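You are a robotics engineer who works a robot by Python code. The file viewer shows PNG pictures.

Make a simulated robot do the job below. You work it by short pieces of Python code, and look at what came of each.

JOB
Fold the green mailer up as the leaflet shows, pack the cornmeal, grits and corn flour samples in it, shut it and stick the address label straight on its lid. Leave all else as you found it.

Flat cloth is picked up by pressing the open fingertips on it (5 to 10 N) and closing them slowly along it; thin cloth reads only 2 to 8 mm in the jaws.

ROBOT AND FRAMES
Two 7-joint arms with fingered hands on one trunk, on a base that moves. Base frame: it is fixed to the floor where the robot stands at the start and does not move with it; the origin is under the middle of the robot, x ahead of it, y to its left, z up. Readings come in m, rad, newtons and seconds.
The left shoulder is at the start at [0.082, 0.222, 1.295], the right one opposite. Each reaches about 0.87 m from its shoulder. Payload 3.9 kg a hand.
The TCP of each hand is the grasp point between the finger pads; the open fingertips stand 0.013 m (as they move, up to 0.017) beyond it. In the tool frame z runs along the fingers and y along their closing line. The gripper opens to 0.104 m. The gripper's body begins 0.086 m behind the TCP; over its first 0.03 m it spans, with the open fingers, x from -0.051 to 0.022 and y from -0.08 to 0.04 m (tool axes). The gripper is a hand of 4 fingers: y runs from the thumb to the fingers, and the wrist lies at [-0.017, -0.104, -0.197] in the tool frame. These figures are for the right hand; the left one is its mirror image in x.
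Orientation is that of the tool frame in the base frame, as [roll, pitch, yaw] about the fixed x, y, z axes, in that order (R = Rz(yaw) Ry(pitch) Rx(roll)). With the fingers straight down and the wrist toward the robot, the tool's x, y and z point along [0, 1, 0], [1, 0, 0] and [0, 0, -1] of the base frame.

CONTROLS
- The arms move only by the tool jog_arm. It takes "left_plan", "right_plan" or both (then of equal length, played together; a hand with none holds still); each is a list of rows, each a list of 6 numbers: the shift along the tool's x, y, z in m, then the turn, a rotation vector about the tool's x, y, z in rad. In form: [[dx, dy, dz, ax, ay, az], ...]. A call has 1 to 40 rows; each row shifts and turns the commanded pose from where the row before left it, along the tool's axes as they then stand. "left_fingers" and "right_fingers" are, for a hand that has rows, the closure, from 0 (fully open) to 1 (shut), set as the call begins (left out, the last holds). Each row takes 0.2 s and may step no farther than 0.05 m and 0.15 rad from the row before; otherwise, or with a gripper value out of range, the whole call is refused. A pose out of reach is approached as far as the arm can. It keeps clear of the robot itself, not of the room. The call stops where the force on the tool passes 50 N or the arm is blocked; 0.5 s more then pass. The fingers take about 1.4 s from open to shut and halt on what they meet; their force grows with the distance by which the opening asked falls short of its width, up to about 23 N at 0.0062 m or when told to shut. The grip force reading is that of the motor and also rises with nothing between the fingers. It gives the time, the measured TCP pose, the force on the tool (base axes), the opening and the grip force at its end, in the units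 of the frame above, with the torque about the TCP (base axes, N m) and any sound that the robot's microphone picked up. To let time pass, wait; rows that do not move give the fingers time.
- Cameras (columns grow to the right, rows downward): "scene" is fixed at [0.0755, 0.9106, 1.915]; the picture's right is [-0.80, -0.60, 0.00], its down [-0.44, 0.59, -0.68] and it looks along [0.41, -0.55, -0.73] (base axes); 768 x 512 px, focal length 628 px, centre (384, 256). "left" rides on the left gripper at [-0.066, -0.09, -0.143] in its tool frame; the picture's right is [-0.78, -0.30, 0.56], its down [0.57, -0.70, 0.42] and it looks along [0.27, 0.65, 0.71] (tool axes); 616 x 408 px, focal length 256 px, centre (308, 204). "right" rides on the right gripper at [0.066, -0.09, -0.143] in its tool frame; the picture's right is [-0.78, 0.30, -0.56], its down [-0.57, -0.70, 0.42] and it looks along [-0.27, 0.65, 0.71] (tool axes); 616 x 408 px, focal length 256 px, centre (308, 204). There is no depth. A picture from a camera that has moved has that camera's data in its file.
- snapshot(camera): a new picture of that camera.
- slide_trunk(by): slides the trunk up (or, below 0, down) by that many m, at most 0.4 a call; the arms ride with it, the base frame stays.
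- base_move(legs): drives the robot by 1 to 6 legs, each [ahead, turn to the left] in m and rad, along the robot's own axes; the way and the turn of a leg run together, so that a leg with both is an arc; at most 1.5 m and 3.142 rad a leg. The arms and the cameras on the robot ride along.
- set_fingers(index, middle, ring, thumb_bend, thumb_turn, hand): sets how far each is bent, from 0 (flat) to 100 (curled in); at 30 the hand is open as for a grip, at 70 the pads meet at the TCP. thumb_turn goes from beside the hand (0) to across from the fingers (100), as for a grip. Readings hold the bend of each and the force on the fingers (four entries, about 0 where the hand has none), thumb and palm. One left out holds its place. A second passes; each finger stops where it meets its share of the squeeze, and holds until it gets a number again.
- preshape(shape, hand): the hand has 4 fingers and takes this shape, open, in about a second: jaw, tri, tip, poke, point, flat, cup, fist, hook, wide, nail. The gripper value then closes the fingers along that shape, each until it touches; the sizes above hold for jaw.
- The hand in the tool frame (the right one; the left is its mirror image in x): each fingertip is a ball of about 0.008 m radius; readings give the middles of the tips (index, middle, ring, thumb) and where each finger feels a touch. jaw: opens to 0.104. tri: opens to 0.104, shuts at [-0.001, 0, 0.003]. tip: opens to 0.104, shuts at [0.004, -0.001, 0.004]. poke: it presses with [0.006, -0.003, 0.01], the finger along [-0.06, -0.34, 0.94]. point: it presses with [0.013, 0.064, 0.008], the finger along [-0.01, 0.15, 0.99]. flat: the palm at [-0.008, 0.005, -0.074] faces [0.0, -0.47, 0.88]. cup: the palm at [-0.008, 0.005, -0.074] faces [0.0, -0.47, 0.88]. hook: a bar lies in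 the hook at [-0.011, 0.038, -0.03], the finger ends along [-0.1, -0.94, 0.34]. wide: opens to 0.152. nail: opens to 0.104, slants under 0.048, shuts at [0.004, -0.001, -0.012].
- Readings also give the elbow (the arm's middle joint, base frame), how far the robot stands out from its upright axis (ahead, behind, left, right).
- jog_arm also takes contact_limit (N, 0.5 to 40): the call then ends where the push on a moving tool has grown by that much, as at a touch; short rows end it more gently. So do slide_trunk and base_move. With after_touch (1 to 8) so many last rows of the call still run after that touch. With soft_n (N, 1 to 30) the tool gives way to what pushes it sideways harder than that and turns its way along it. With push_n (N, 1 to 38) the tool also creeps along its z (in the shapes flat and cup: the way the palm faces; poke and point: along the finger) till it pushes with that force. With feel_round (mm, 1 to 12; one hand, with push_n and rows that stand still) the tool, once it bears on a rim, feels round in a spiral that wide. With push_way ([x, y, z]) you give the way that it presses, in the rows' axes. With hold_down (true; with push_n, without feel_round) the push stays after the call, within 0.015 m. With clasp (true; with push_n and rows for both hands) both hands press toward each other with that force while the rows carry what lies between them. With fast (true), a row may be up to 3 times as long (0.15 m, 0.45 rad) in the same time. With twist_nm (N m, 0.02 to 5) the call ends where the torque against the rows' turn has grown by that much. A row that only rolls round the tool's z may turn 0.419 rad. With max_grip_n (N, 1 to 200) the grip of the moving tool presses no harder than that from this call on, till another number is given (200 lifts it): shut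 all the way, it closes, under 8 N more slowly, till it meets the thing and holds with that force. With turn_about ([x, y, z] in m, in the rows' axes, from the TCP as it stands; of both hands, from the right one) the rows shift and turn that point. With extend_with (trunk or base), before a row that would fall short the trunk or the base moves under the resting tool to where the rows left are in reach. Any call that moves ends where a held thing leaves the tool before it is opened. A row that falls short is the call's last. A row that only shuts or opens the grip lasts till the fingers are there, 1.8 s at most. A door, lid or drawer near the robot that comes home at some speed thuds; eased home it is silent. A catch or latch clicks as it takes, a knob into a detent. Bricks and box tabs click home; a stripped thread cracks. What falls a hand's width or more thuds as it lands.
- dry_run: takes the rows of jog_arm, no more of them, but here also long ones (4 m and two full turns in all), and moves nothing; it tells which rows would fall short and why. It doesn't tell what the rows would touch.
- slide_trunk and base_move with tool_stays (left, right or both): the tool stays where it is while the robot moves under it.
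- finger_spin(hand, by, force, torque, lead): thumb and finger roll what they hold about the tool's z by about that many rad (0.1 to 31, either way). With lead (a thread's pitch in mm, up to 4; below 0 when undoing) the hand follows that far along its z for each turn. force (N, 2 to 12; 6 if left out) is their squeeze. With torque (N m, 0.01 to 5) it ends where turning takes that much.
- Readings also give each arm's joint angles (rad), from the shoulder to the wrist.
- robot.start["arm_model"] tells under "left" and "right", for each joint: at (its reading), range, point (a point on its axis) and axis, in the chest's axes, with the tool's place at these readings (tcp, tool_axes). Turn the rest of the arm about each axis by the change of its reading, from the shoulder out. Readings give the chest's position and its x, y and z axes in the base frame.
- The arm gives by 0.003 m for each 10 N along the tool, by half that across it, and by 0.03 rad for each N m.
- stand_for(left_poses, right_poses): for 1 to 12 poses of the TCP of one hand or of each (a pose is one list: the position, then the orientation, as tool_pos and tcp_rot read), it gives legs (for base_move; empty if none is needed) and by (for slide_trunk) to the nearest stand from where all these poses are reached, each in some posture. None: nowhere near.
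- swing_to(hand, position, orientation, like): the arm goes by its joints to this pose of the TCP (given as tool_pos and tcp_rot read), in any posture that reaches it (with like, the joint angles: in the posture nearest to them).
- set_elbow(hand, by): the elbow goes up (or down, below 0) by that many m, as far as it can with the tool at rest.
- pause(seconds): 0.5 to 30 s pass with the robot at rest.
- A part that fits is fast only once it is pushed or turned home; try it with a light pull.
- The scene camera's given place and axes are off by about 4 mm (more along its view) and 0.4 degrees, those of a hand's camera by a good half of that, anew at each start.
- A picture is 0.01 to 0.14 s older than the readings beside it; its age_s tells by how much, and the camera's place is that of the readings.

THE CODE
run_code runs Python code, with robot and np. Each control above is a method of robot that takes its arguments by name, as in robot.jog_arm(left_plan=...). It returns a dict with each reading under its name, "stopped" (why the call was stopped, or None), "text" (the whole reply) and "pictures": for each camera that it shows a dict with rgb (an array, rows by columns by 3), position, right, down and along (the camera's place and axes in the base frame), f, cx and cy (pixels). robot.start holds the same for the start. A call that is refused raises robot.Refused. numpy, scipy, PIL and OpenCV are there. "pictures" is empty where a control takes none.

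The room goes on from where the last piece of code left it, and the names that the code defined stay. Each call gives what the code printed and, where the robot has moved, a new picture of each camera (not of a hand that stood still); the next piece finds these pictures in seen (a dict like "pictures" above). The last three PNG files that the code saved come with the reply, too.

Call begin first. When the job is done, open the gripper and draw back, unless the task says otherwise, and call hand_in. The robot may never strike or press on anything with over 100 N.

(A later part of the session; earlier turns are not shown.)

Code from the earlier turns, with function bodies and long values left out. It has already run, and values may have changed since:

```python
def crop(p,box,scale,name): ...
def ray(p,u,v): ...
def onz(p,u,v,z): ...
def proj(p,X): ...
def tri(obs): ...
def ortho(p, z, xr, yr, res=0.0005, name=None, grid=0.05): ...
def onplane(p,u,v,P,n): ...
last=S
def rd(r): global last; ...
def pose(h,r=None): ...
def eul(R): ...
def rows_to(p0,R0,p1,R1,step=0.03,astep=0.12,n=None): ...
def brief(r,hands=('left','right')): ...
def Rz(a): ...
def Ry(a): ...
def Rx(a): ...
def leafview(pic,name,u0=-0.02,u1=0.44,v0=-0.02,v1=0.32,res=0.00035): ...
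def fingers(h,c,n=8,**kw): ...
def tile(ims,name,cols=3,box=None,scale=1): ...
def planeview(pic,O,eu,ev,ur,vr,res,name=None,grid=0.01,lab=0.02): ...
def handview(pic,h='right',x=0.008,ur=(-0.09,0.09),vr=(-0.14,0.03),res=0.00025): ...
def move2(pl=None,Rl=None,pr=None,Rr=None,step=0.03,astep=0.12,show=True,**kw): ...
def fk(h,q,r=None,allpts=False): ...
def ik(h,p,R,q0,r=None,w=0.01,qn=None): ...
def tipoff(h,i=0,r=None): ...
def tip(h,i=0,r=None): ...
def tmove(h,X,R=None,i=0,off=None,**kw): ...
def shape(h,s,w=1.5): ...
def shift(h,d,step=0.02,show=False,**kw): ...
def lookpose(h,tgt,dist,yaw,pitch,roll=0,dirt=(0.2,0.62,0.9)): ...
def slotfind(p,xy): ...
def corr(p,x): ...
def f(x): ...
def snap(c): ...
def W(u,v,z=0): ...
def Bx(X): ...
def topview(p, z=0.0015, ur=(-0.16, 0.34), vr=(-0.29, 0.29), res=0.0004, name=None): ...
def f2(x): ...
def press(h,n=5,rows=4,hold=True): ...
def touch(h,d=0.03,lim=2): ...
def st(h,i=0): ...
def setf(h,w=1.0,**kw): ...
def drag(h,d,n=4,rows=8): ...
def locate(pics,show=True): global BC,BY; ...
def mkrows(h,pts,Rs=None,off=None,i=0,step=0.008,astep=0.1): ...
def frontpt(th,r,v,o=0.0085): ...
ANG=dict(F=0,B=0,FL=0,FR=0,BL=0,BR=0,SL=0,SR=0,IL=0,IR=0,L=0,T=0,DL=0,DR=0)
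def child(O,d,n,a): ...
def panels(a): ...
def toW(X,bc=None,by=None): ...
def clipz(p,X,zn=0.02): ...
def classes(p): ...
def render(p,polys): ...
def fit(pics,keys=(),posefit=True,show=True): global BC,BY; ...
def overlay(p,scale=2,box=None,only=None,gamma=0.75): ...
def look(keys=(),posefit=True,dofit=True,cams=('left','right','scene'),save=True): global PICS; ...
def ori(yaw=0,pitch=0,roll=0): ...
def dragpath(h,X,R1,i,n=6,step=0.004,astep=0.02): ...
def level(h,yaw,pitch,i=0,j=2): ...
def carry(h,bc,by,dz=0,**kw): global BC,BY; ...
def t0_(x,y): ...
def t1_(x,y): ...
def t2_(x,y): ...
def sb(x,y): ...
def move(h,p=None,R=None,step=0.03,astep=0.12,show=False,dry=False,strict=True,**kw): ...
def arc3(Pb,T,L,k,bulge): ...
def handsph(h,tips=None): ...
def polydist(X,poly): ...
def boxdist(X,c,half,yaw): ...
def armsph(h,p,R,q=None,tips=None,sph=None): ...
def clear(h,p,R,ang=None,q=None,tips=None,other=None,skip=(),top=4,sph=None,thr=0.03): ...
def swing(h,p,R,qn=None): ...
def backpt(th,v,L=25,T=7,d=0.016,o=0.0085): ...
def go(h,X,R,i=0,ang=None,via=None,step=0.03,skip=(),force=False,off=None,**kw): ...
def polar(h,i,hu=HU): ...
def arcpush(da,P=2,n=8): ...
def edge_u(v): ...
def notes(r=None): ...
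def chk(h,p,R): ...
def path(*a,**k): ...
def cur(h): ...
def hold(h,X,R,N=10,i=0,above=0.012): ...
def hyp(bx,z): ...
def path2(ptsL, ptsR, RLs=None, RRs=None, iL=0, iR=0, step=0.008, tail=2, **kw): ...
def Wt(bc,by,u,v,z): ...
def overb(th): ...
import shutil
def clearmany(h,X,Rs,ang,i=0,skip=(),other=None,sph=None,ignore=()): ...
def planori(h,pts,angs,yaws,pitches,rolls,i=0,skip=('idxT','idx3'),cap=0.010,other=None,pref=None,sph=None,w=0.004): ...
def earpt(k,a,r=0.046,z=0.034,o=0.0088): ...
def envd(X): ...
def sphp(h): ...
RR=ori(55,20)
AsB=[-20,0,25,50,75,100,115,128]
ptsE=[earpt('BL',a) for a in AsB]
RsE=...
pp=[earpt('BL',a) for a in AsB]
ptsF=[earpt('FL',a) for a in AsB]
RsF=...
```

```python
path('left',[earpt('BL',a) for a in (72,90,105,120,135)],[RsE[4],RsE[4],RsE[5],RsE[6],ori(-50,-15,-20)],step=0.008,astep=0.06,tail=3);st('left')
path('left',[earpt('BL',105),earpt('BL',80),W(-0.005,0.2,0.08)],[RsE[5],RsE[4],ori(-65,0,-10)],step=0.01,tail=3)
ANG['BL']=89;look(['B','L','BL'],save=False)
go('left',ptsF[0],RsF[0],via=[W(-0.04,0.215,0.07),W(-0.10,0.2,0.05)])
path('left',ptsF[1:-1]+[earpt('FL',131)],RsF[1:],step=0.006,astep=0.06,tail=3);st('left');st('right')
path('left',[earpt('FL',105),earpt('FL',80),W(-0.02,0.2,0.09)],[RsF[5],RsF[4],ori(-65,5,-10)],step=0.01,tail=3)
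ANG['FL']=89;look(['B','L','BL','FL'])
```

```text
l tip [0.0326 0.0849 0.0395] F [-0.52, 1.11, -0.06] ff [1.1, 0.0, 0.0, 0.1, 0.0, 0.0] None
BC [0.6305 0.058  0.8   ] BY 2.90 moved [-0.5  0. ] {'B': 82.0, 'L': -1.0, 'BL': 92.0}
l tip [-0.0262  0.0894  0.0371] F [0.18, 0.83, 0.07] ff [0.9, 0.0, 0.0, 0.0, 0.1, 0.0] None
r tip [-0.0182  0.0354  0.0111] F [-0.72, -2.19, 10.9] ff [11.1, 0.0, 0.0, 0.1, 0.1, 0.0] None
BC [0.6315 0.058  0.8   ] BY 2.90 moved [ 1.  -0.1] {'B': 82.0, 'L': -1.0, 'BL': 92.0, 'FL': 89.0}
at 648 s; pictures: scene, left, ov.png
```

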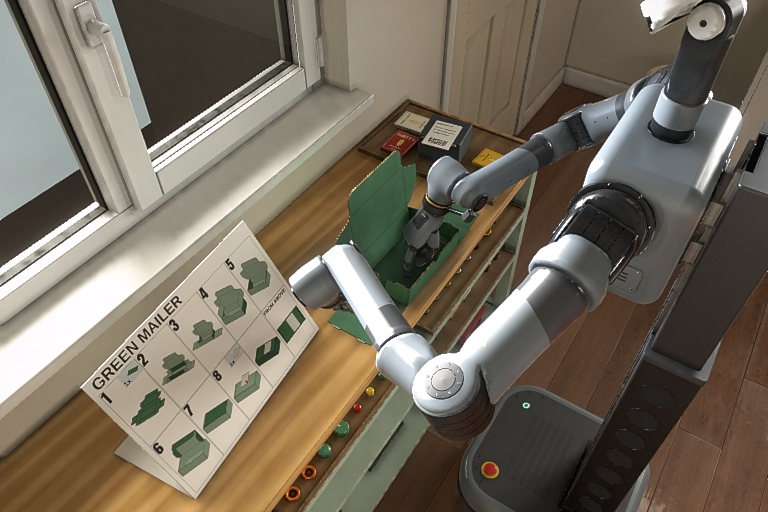

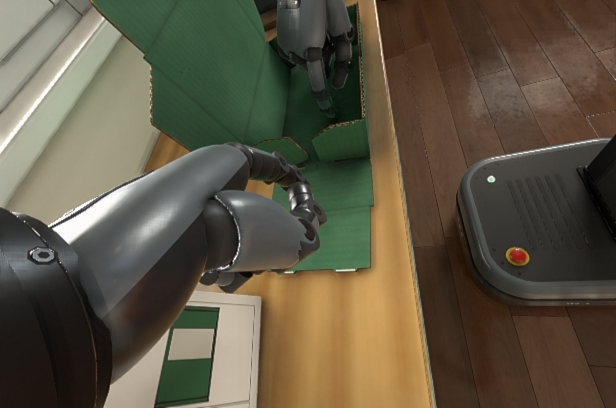

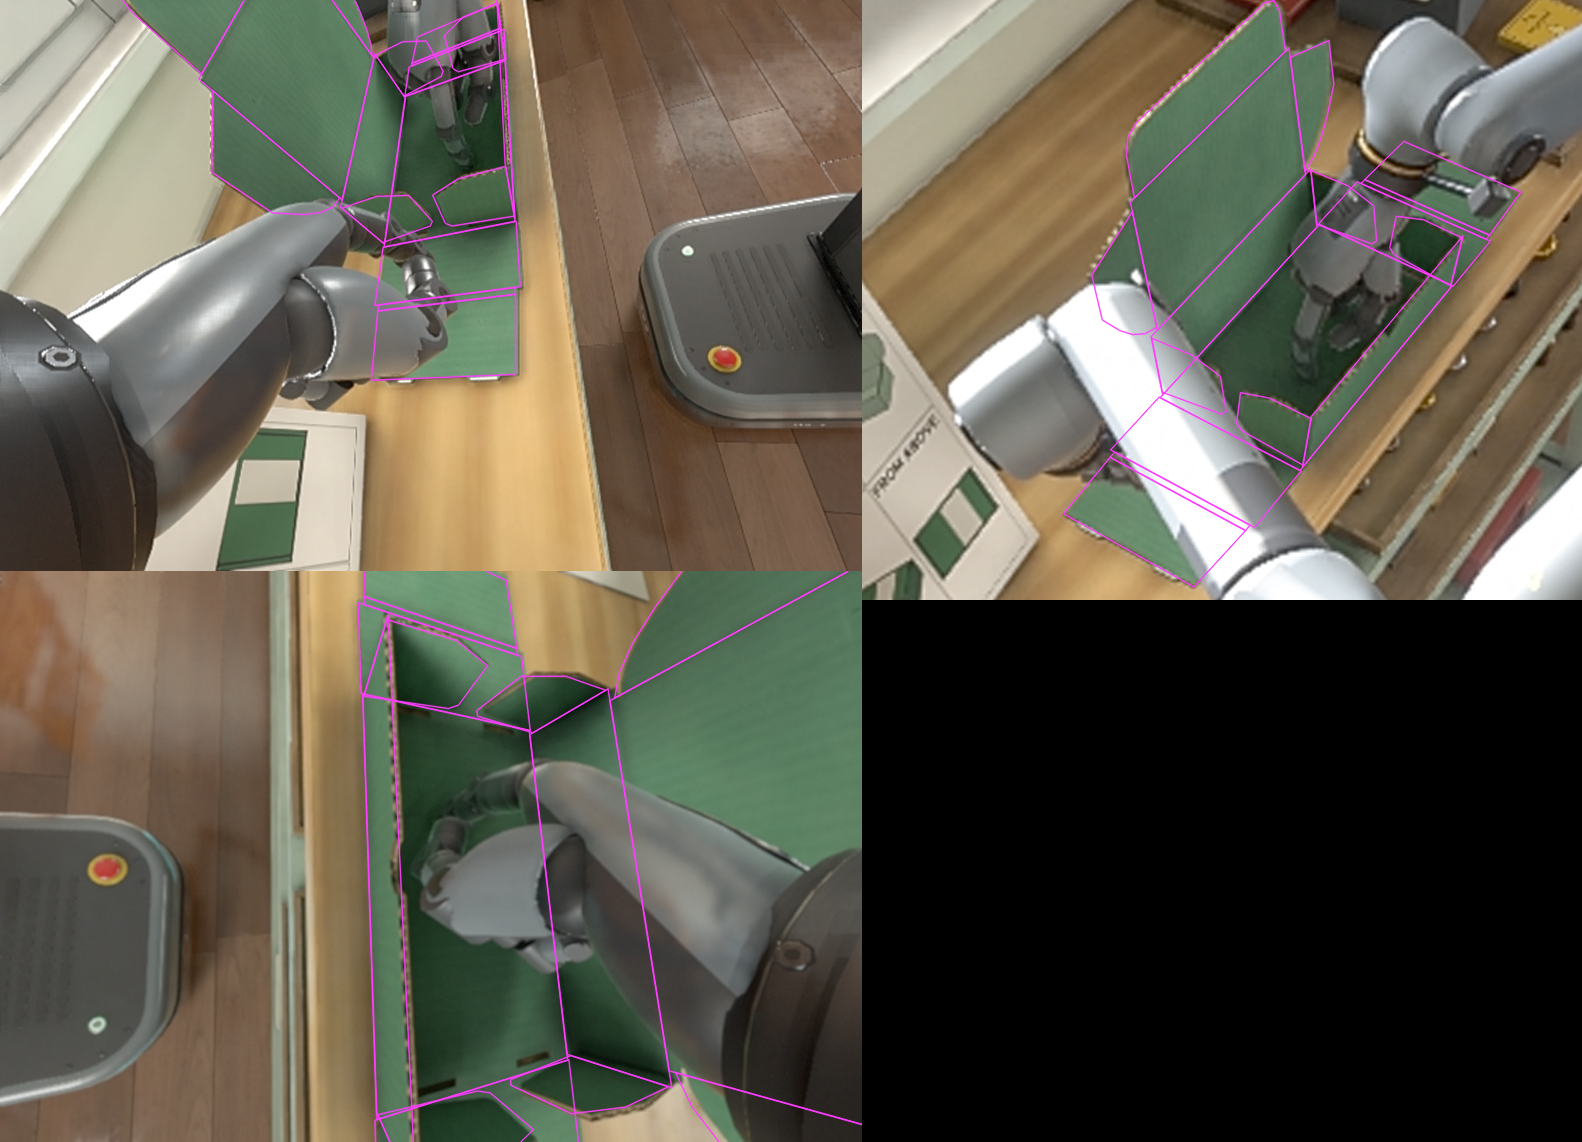

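```python
go('left',W(-0.06,0.24,0.12),ori(-60,5))
shift('right',[0,0,0.008])
RR=ori(95,20,14)
go('right',W(-0.04,0.0,0.017),RR,skip=('idxT','idx3'))
d=-0.042-edge_u(0);print(d)
path('right',[W(-0.055,0,0.016),W(-0.0555-d,0.0,0.016)],step=0.005,tail=2);st('right')
BC=W(-d,0)
go('right',W(0.0,0.035,0.035),ori(60,20),via=[W(-0.03,0.0,0.03)],force=True)
look(['B','L']);print(edge_u(0),edge_u(0.17),edge_u(-0.17))
```

```text
0.05733861391130957
r tip [-0.1149  0.0006  0.0162] F [0.3, 0.03, 0.39] ff [0.3, 0.1, 0.1, 0.1, 0.0, 0.0] None
BC [0.5737 0.0551 0.8   ] BY 2.10 moved [-0.5  0. ] {'B': 82.0, 'L': -1.0}
-0.04150996513277365 -0.045367804812114436 -0.037652125453432855
at 658 s; pictures: scene, right, left, ov.png
```

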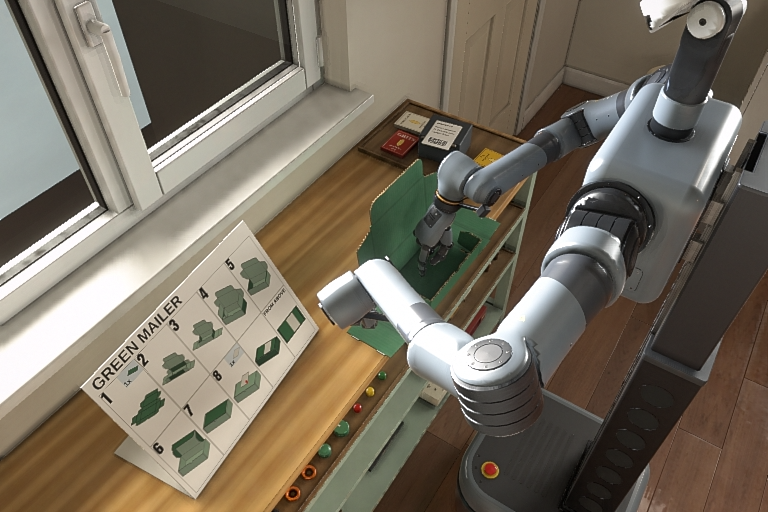

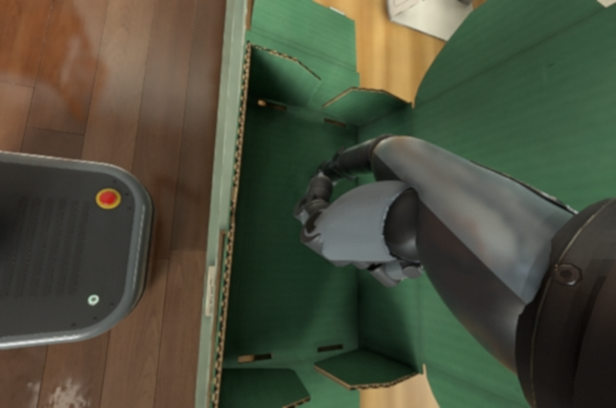

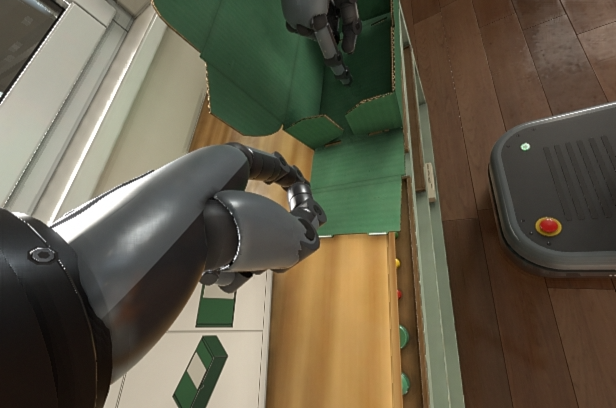

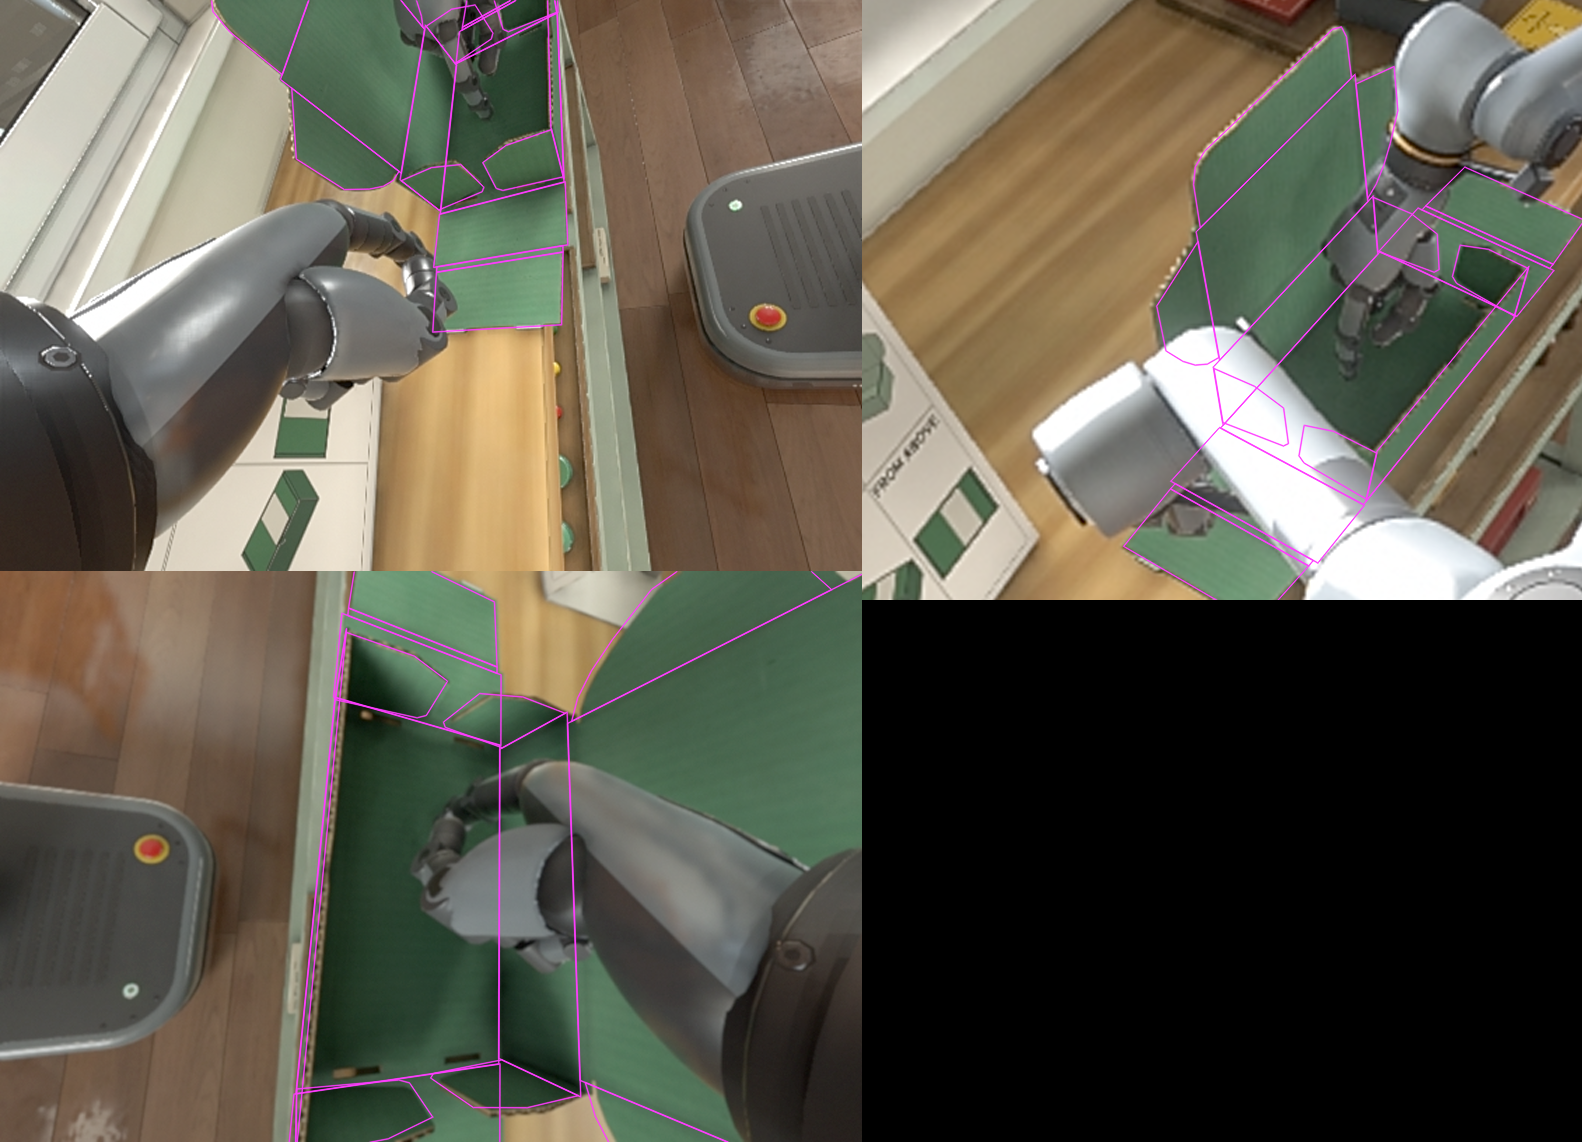

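```python
hold('right',W(0.0,0.035,0),ori(60,20),11)
def sidept(k,a,u,r=0.052,o=0.0088):
    _,FR=panels({**ANG,k:a});O,d,n,e=FR[k];X=O+d*r-n*o;return W(u,X[1],X[2])
Aside=[(0,-0.085),(0,-0.057),(10,-0.056),(22,-0.05),(40,-0.04),(60,-0.03),(88,-0.025)]
ptsS=[sidept('SL',a,u) for a,u in Aside];ptsS[0]=ptsS[0]-[0,0,0.004];ptsS[1]=ptsS[1]-[0,0,0.003]
RsS=planori('left',ptsS,[{'SL':a} for a,u in Aside],range(-90,16,15),range(-85,-9,15),(-30,0,30),other=cur('right'),pref=(-45,-40,0),sph=sphp('left'),cap=0.007)
```

```text
r tip [0.0009 0.0341 0.0105] F [-0.83, -1.75, 10.03] ff [11.0, 0.0, 0.1, 0.1, 0.0, 0.1] None
[-0.085  0.169 -0.012] [-45. -85.  30.] q [ 0.   0.3 -1.3  0.6  0.9  1.9 -0.2] 0.0 0.0 
[-0.057  0.169 -0.011] [-45. -85.  30.] q [ 0.1  0.3 -1.3  0.5  1.   1.9 -0.2] 0.0 0.0 SL-idx2:8 ML-idx2:12
[-0.056  0.169  0.001] [-45. -85.  30.] q [ 0.   0.4 -1.3  0.7  0.9  1.8 -0.3] 0.0 0.0 SL-idx2:6 ML-idx2:10
[-0.05   0.168  0.012] [-45. -85.  30.] q [ 0.   0.5 -1.2  0.9  0.9  1.8 -0.3] 0.0 0.0 SL-idx2:6 ML-idx2:8
[-0.04   0.162  0.028] [-45. -85.  30.] q [ 0.   0.5 -1.2  1.   0.9  1.7 -0.4] 0.0 0.0 SL-idx2:7 table-mid1:7
[-0.03   0.15   0.042] [-45. -70.  30.] q [-0.1  0.8 -1.2  1.5  0.9  1.3 -0.6] 0.0 0.0 SL-idx1:5 ML-idx1:7
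[-0.025  0.127  0.053] [-45. -70.  30.] q [-0.1  0.8 -1.2  1.6  0.9  1.3 -0.7] 0.0 0.0 SL-thT:8 ML-idx1:10
at 663 s; pictures: scene, right
```

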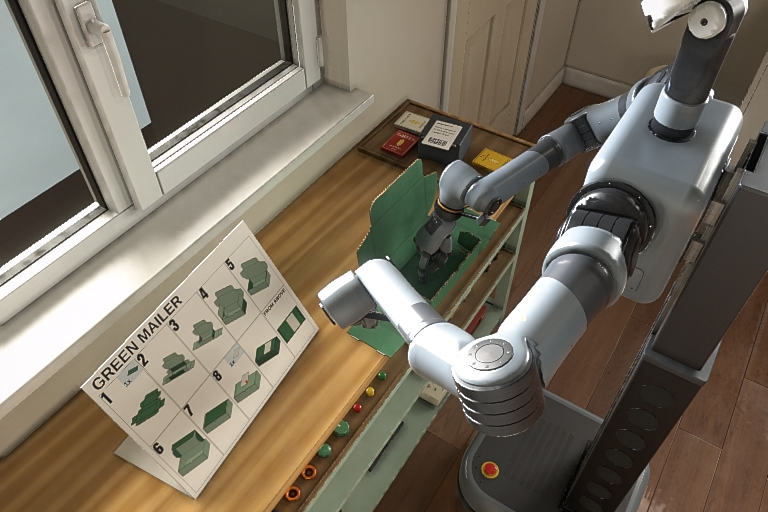

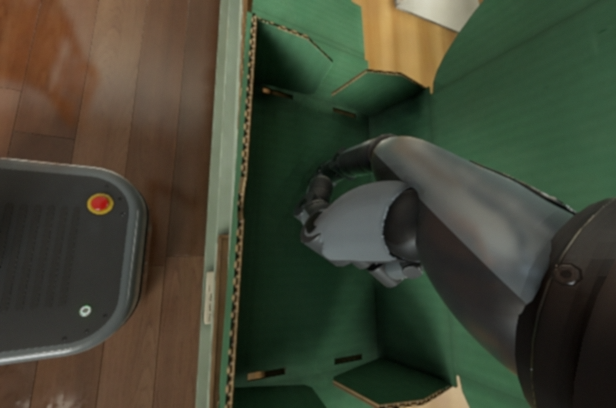

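```python
setf('left',index=0,w=1.0);print(last['left_fingertips'])
RsS=planori('left',ptsS,[{'SL':a} for a,u in Aside],range(-75,16,15),range(-50,11,10),(-30,-15,0,15,30),other=cur('right'),pref=(-35,-20,0),sph=sphp('left'),cap=0.006)
```

```text
[[-0.0161, 0.0918, -0.0206], [0.0115, -0.0069, -0.055], [0.0305, -0.0103, -0.0609], [-0.0191, 0.0299, -0.0266]]
[-0.085  0.169 -0.012] [-30. -50. -30.] q [ 0.1  0.9 -1.5  1.1  0.6  1.3  0.3] 0.0 0.0 SL-idx2:25 ML-idx2:29
[-0.057  0.169 -0.011] [-30. -50. -30.] q [ 0.1  0.8 -1.5  1.   0.6  1.3  0.4] 0.0 0.0 SL-idx2:6 ML-idx2:6
[-0.056  0.169  0.001] [-30. -50. -30.] q [ 0.1  0.9 -1.4  1.1  0.6  1.3  0.4] 0.0 0.0 SL-idx2:6 ML-idx2:6
[-0.05   0.168  0.012] [-30. -50. -15.] q [-0.   1.  -1.3  1.4  0.7  1.   0.1] 0.0 0.0 SL-idx2:6 ML-idx2:6
[-0.04   0.162  0.028] [-30. -40. -15.] q [-0.1  1.2 -1.2  1.7  0.8  0.8  0. ] 0.0 0.0 ML-idx2:8 SL-idx2:8
[-0.03   0.15   0.042] [-30. -30. -15.] q [-0.1  1.3 -1.1  2.   1.   0.5 -0.1] 0.0 0.0 table-rng1:7 ML-idx2:10
[-0.025  0.127  0.053] [-30. -30. -15.] q [-0.2  1.3 -1.   2.   1.   0.4 -0.2] 0.0 0.0 table-rng1:10 SL-idx2:15
at 665 s; pictures: scene, right, left
```

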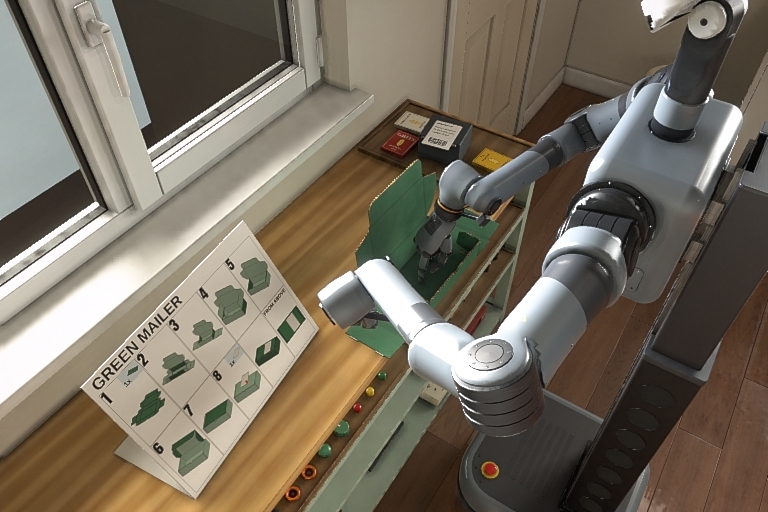

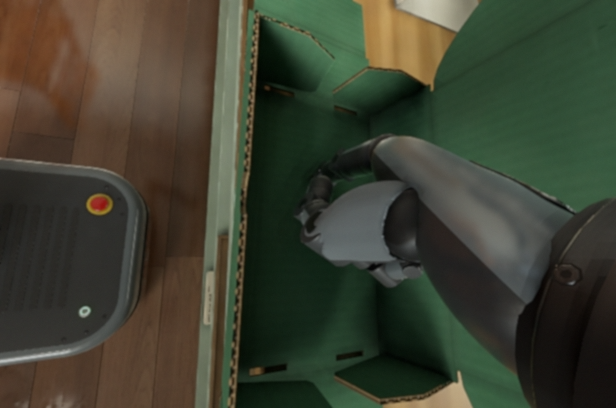

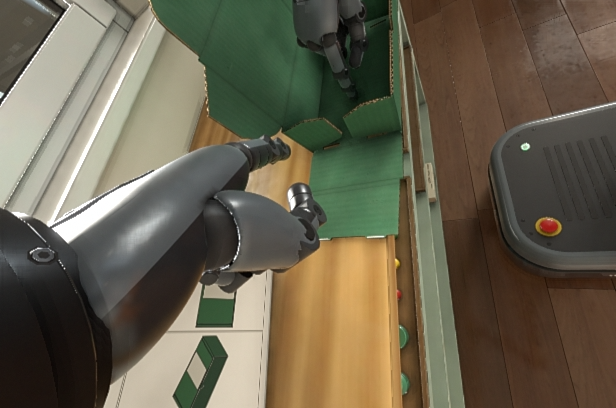

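```python
def sidept(k,a,u,r=0.075,o=0.0088):
    _,FR=panels({**ANG,k:a});O,d,n,e=FR[k];X=O+d*r-n*o;return W(u,X[1],X[2])
R0=ori(-30,-45,-15)
go('left',W(-0.095,0.192,-0.012),R0,via=[W(-0.10,0.24,0.10),W(-0.10,0.2,0.03)]);print(last['left_joint angles'])
path('left',[W(-0.057,0.192,-0.012),W(-0.056,0.192,-0.003),W(-0.053,0.191,0.006),sidept('SL',17,-0.047)],step=0.004,tail=2);st('left');st('right')
path('left',[sidept('SL',a,u) for a,u in ((25,-0.043),(33,-0.04),(42,-0.036))],[ori(-30,-42,-15),ori(-30,-38,-15),ori(-30,-35,-15)],step=0.005,tail=2);st('left');st('right');print(last['left_fingertips'][0])
ANG['SL']=40;look(['SL','IL'])
```

```text
[-0.506, 0.464, 0.024, 1.382, 2.361, -1.093, -2.042]
l tip [-0.0493  0.1927  0.0103] F [0.2, -0.47, -1.25] ff [1.5, 0.0, 0.0, 0.0, 0.1, 0.1] None
r tip [0.0023 0.0366 0.0099] F [1.15, 2.68, 10.39] ff [10.4, 0.0, 0.0, 0.0, 0.1, 0.0] None
l tip [-0.0351  0.1801  0.0449] F [-0.19, 1.11, -1.07] ff [1.9, 0.0, 0.1, 0.0, 0.0, 0.1] None
r tip [0.0022 0.0363 0.01  ] F [0.53, 1.72, 10.66] ff [11.4, 0.0, 0.0, 0.0, 0.1, 0.1] None
[-0.0153, 0.0938, -0.0214]
BC [0.5757 0.0586 0.8   ] BY 2.10 moved [2.1 3.4] {'SL': 48.0, 'IL': -5.0}
at 677 s; pictures: scene, left, ov.png
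```

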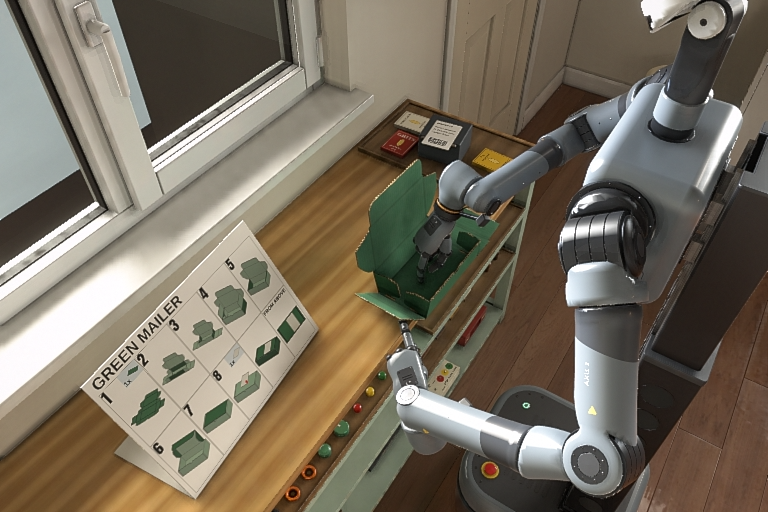

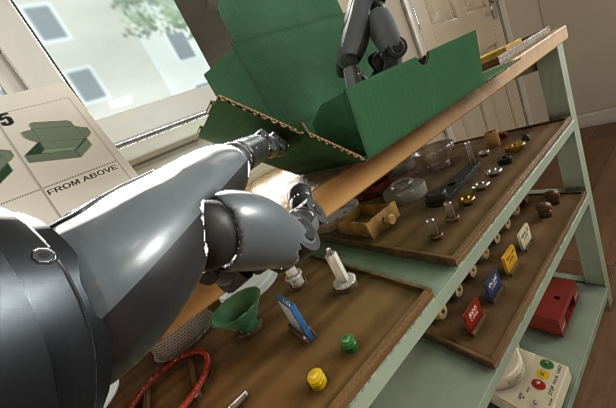

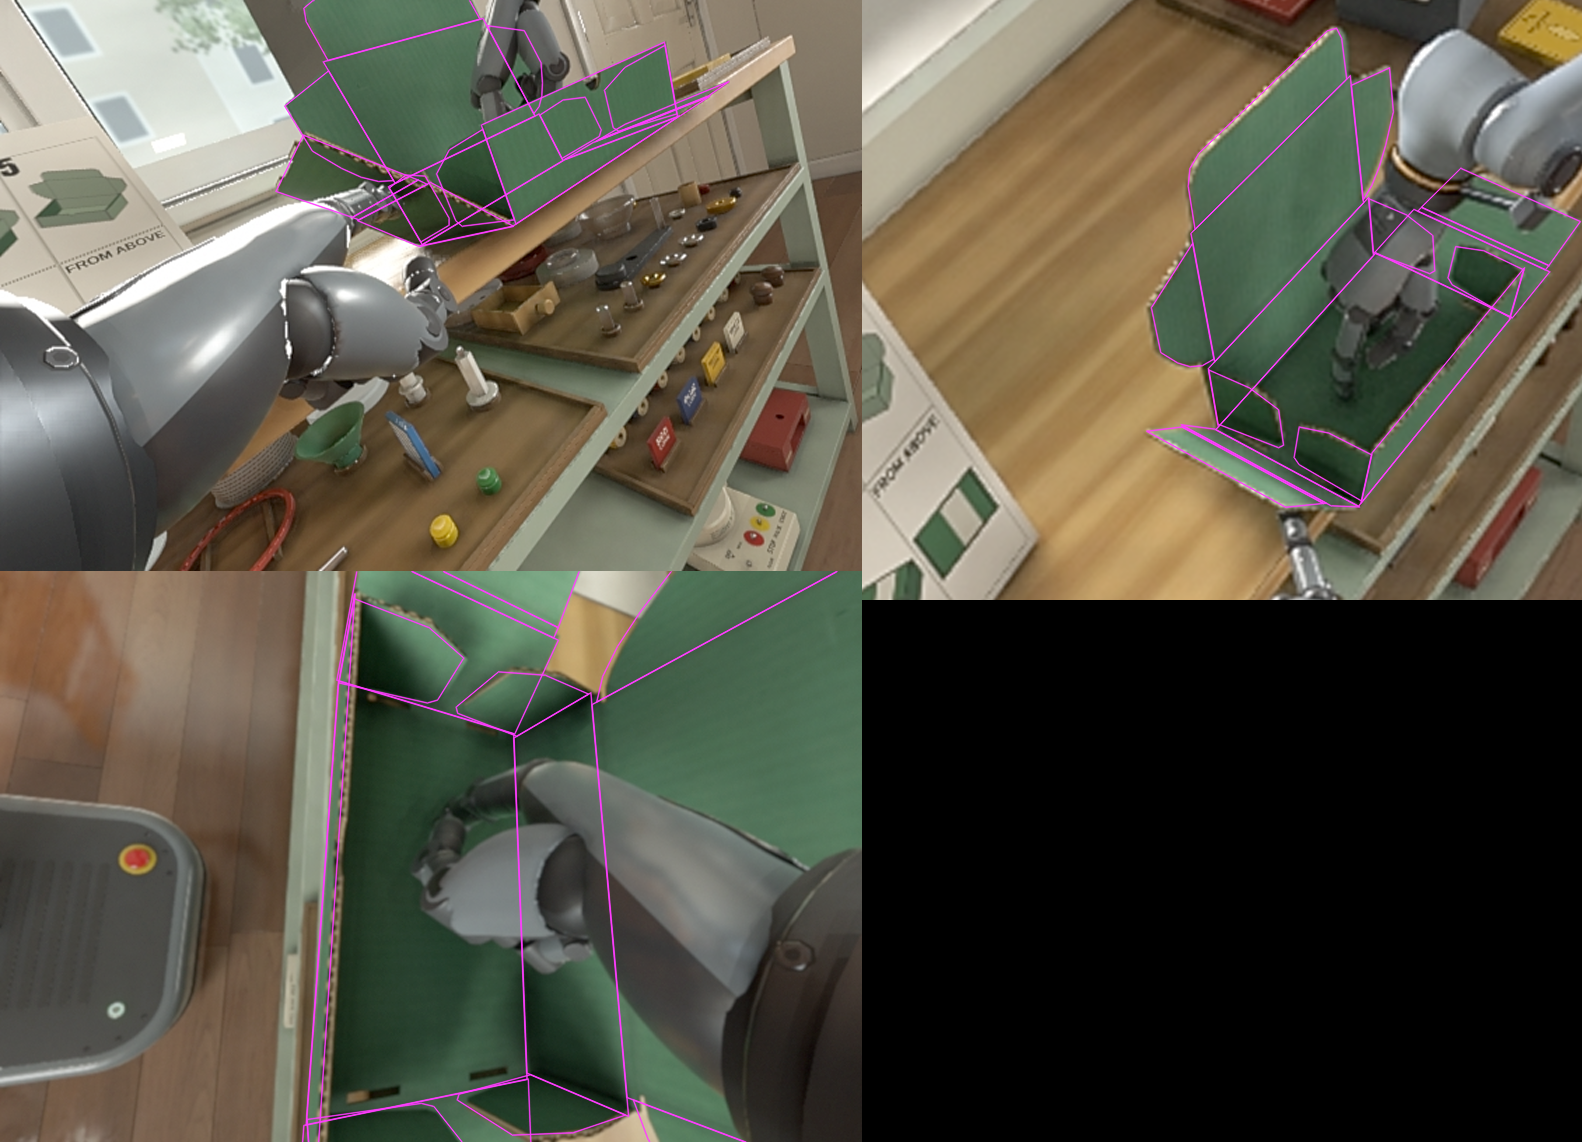

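```python
ANG['IL']=0
path('left',[sidept('SL',a,u,r) for a,u,r in ((55,-0.032,0.072),(68,-0.028,0.068),(80,-0.025,0.062))],[ori(-35,-30,-15),ori(-40,-25,-10),ori(-40,-22,-10)],step=0.005,tail=2);st('left');st('right')
path('left',[sidept('SL',90,-0.025,0.058)],step=0.004,tail=3);st('left');st('right')
ANG['SL']=89;look(['SL','IL']);shutil.copy('ov.png','a.png')
path('left',[sidept('SL',70,-0.03,0.065),sidept('SL',50,-0.04,0.075),W(-0.10,0.21,0.06)],step=0.008,tail=2);st('left')
ANG['SL']=57;look(['SL','IL'])
```

```text
l tip [-0.0246  0.1332  0.0662] F [-1.03, 1.28, 3.29] ff [4.1, 0.1, 0.0, 0.0, 0.0, 0.0] None
r tip [0.0004 0.0337 0.0094] F [0.52, 0.23, 11.52] ff [11.4, 0.0, 0.1, 0.0, 0.0, 0.1] None
l tip [-0.0233  0.1245  0.0647] F [-1.29, 2.35, 2.63] ff [4.8, 0.1, 0.0, 0.0, 0.0, 0.0] None
r tip [0.0004 0.0337 0.0093] F [0.63, 0.4, 10.41] ff [11.1, 0.0, 0.0, 0.0, 0.0, 0.0] None
BC [0.5757 0.0586 0.8   ] BY 2.10 moved [0. 0.] {'SL': 89.0, 'IL': 8.0}
l tip [-0.1023  0.2108  0.0503] F [-0.13, 0.11, 0.02] ff [0.0, 0.1, 0.1, 0.0, 0.0, 0.0] None
BC [0.5757 0.0586 0.8   ] BY 2.10 moved [0. 0.] {'SL': 53.0, 'IL': 3.0}
at 686 s; pictures: scene, right, left, a.png, ov.png
```

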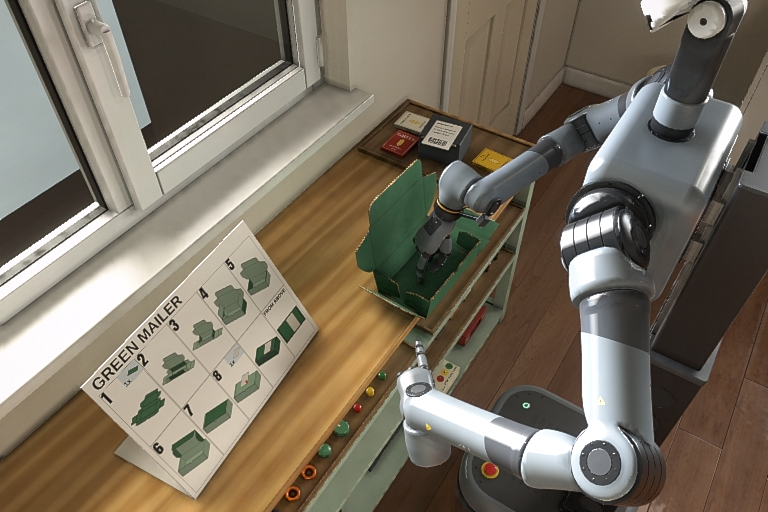

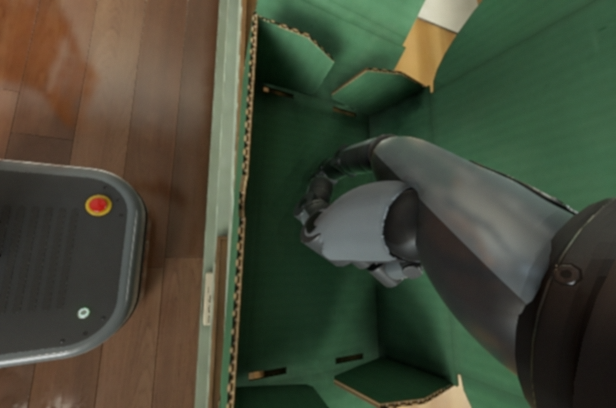

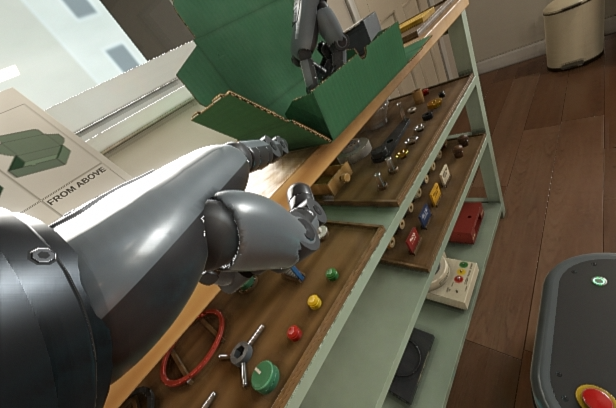

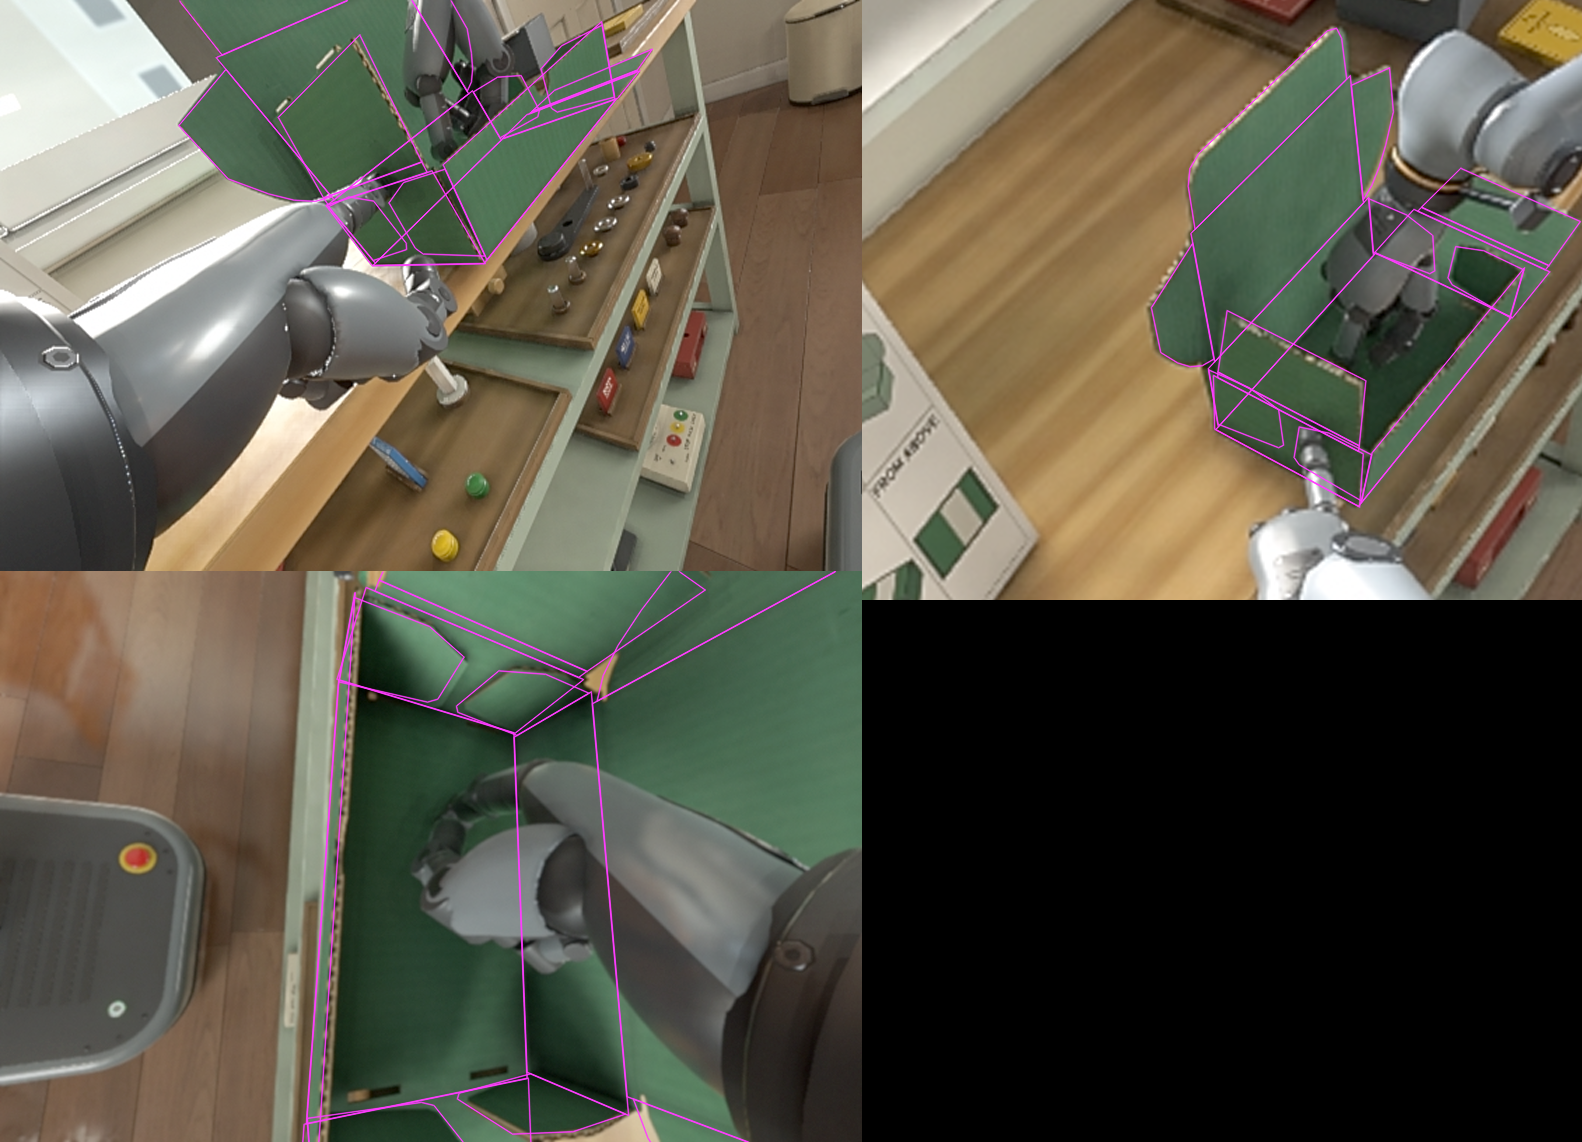

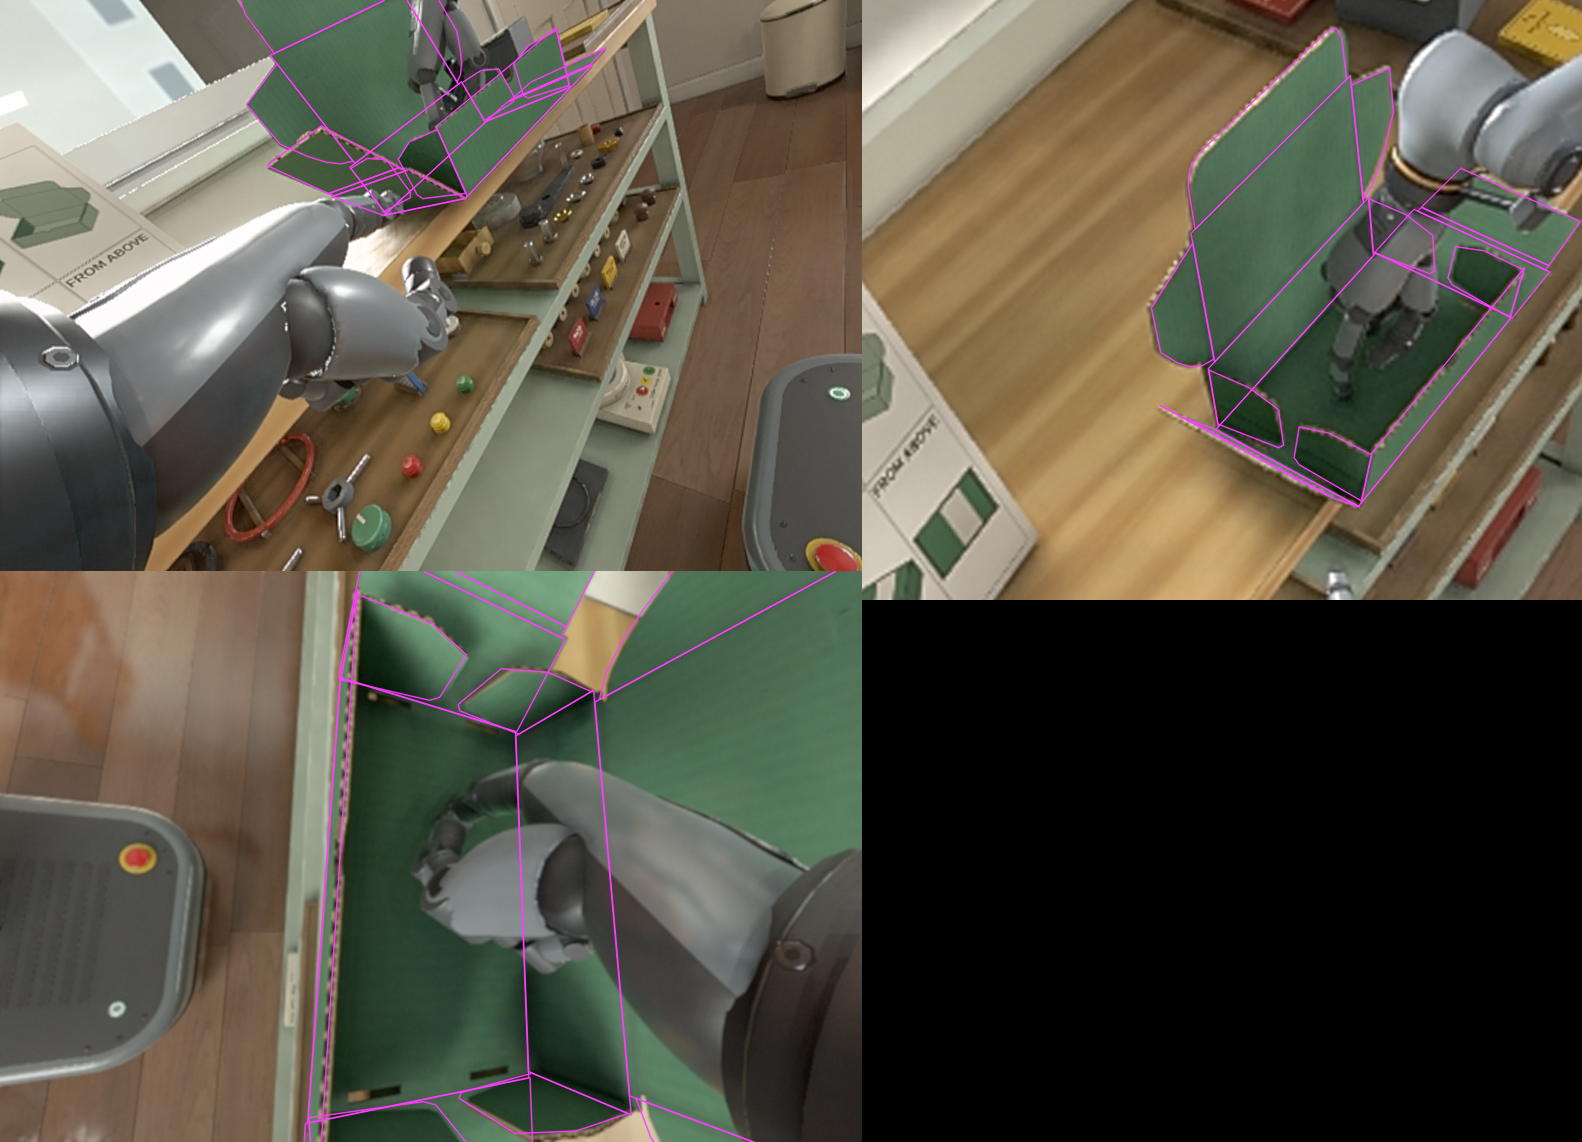

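```python
ANG.update(SL=54,IL=0)
shift('right',[0,0,0.10])
setf('right',index=0,w=0.5)
go('right',W(-0.08,-0.24,0.13),ori(50,5))
go('left',W(-0.09,0.22,0.19),ori(-50,10));print(last['left_joint angles'])
shape('left','point',1.5)
go('left',W(0.0,-0.035,0.035),ori(-60,20),via=[W(-0.01,0.0,0.15),W(0,-0.035,0.10)])
hold('left',W(0.0,-0.035,0),ori(-60,20),11)
look(['B'],save=False);print(edge_u(-0.19))
R0=ori(30,-45,15)
go('right',W(-0.095,-0.192,-0.012),R0,via=[W(-0.10,-0.24,0.10),W(-0.10,-0.2,0.03)]);print(last['right_joint angles'])
path('right',[W(-0.053,-0.192,-0.012),W(-0.052,-0.192,-0.003),W(-0.05,-0.191,0.006),sidept('SR',17,-0.044)],step=0.004,tail=2);st('right');st('left')
path('right',[sidept('SR',a,u) for a,u in ((25,-0.042),(33,-0.04),(42,-0.036))],[ori(30,-42,15),ori(30,-38,15),ori(30,-35,15)],step=0.005,tail=2);st('right');st('left')
ANG['SR']=45;look(['SR'])
```

```text
warn s=0.69  0.003 0.014
Traceback (most recent call last):
  File "code74", line 5, in <module>
    go('right',W(-0.08,-0.24,0.13),ori(50,5))
    ~~^^^^^^^^^^^^^^^^^^^^^^^^^^^^^^^^^^^^^^^
  File "code41", line 15, in go
    if not force: raise RuntimeError('not clear')
                  ^^^^^^^^^^^^^^^^^^^^^^^^^^^^^^^
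RuntimeError: not clear
at 690 s; pictures: scene, right
```

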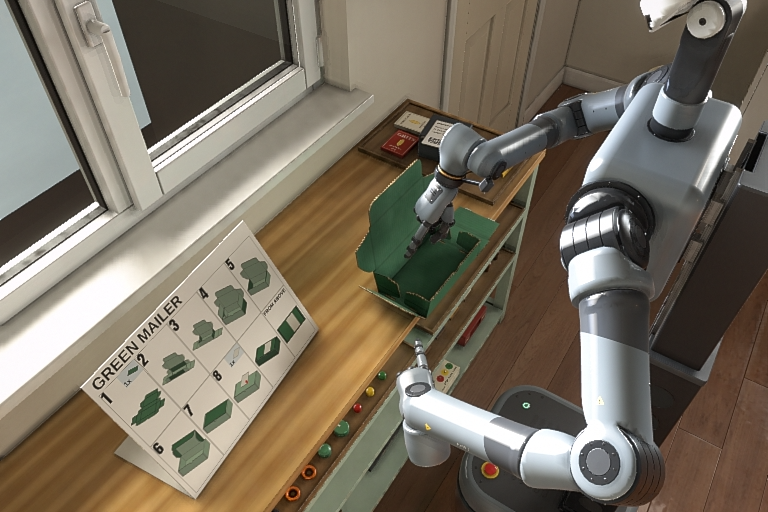

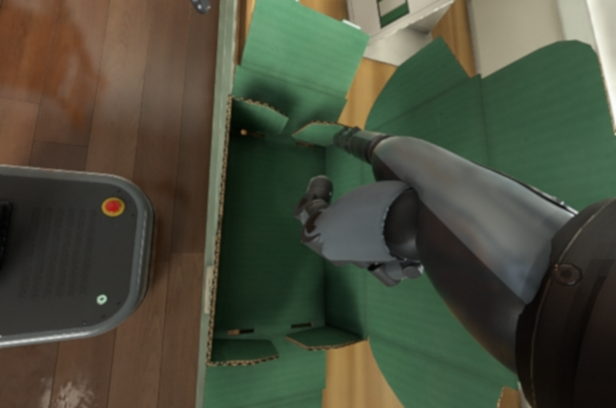

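```python
r=rd(robot.base_move(legs=[[-0.06,0]]));notes();print(r['robot x, y, heading'],r['chest position'])
go('right',W(-0.06,-0.24,0.12),ori(50,0))
go('left',W(-0.06,0.22,0.19),ori(-55,10),via=[W(-0.12,0.22,0.12)]);print(last['left_joint angles'])
shape('left','point',1.5)
go('left',W(0.0,-0.035,0.035),ori(-60,20),via=[W(-0.01,0.0,0.15),W(0,-0.035,0.10)])
hold('left',W(0.0,-0.035,0),ori(-60,20),11)
look(['B'],save=False);print(edge_u(-0.19))
R0=ori(30,-45,15)
go('right',W(-0.095,-0.192,-0.012),R0,via=[W(-0.10,-0.24,0.10),W(-0.10,-0.2,0.03)]);print(last['right_joint angles'])
path('right',[W(-0.053,-0.192,-0.012),W(-0.052,-0.192,-0.003),W(-0.05,-0.191,0.006),sidept('SR',17,-0.044)],step=0.004,tail=2);st('right');st('left')
path('right',[sidept('SR',a,u) for a,u in ((25,-0.042),(33,-0.04),(42,-0.036))],[ori(30,-42,15),ori(30,-38,15),ori(30,-35,15)],step=0.005,tail=2);st('right');st('left')
ANG['SR']=45;look(['SR'])
```

```text
[0.0889, 0.0044, 0.063] [0.0945, 0.0012, 1.2656]
[-0.773, 1.719, 0.494, 2.295, 1.787, -0.833, -0.52]
  warn s=0.77  0.012 0.046
Traceback (most recent call last):
  File "code75", line 6, in <module>
    go('left',W(0.0,-0.035,0.035),ori(-60,20),via=[W(-0.01,0.0,0.15),W(0,-0.035,0.10)])
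    ~~^^^^^^^^^^^^^^^^^^^^^^^^^^^^^^^^^^^^^^^^^^^^^^^^^^^^^^^^^^^^^^^^^^^^^^^^^^^^^^^^^
  File "code41", line 15, in go
    if not force: raise RuntimeError('not clear')
                  ^^^^^^^^^^^^^^^^^^^^^^^^^^^^^^^
RuntimeError: not clear
at 700 s; pictures: scene, right, left
```

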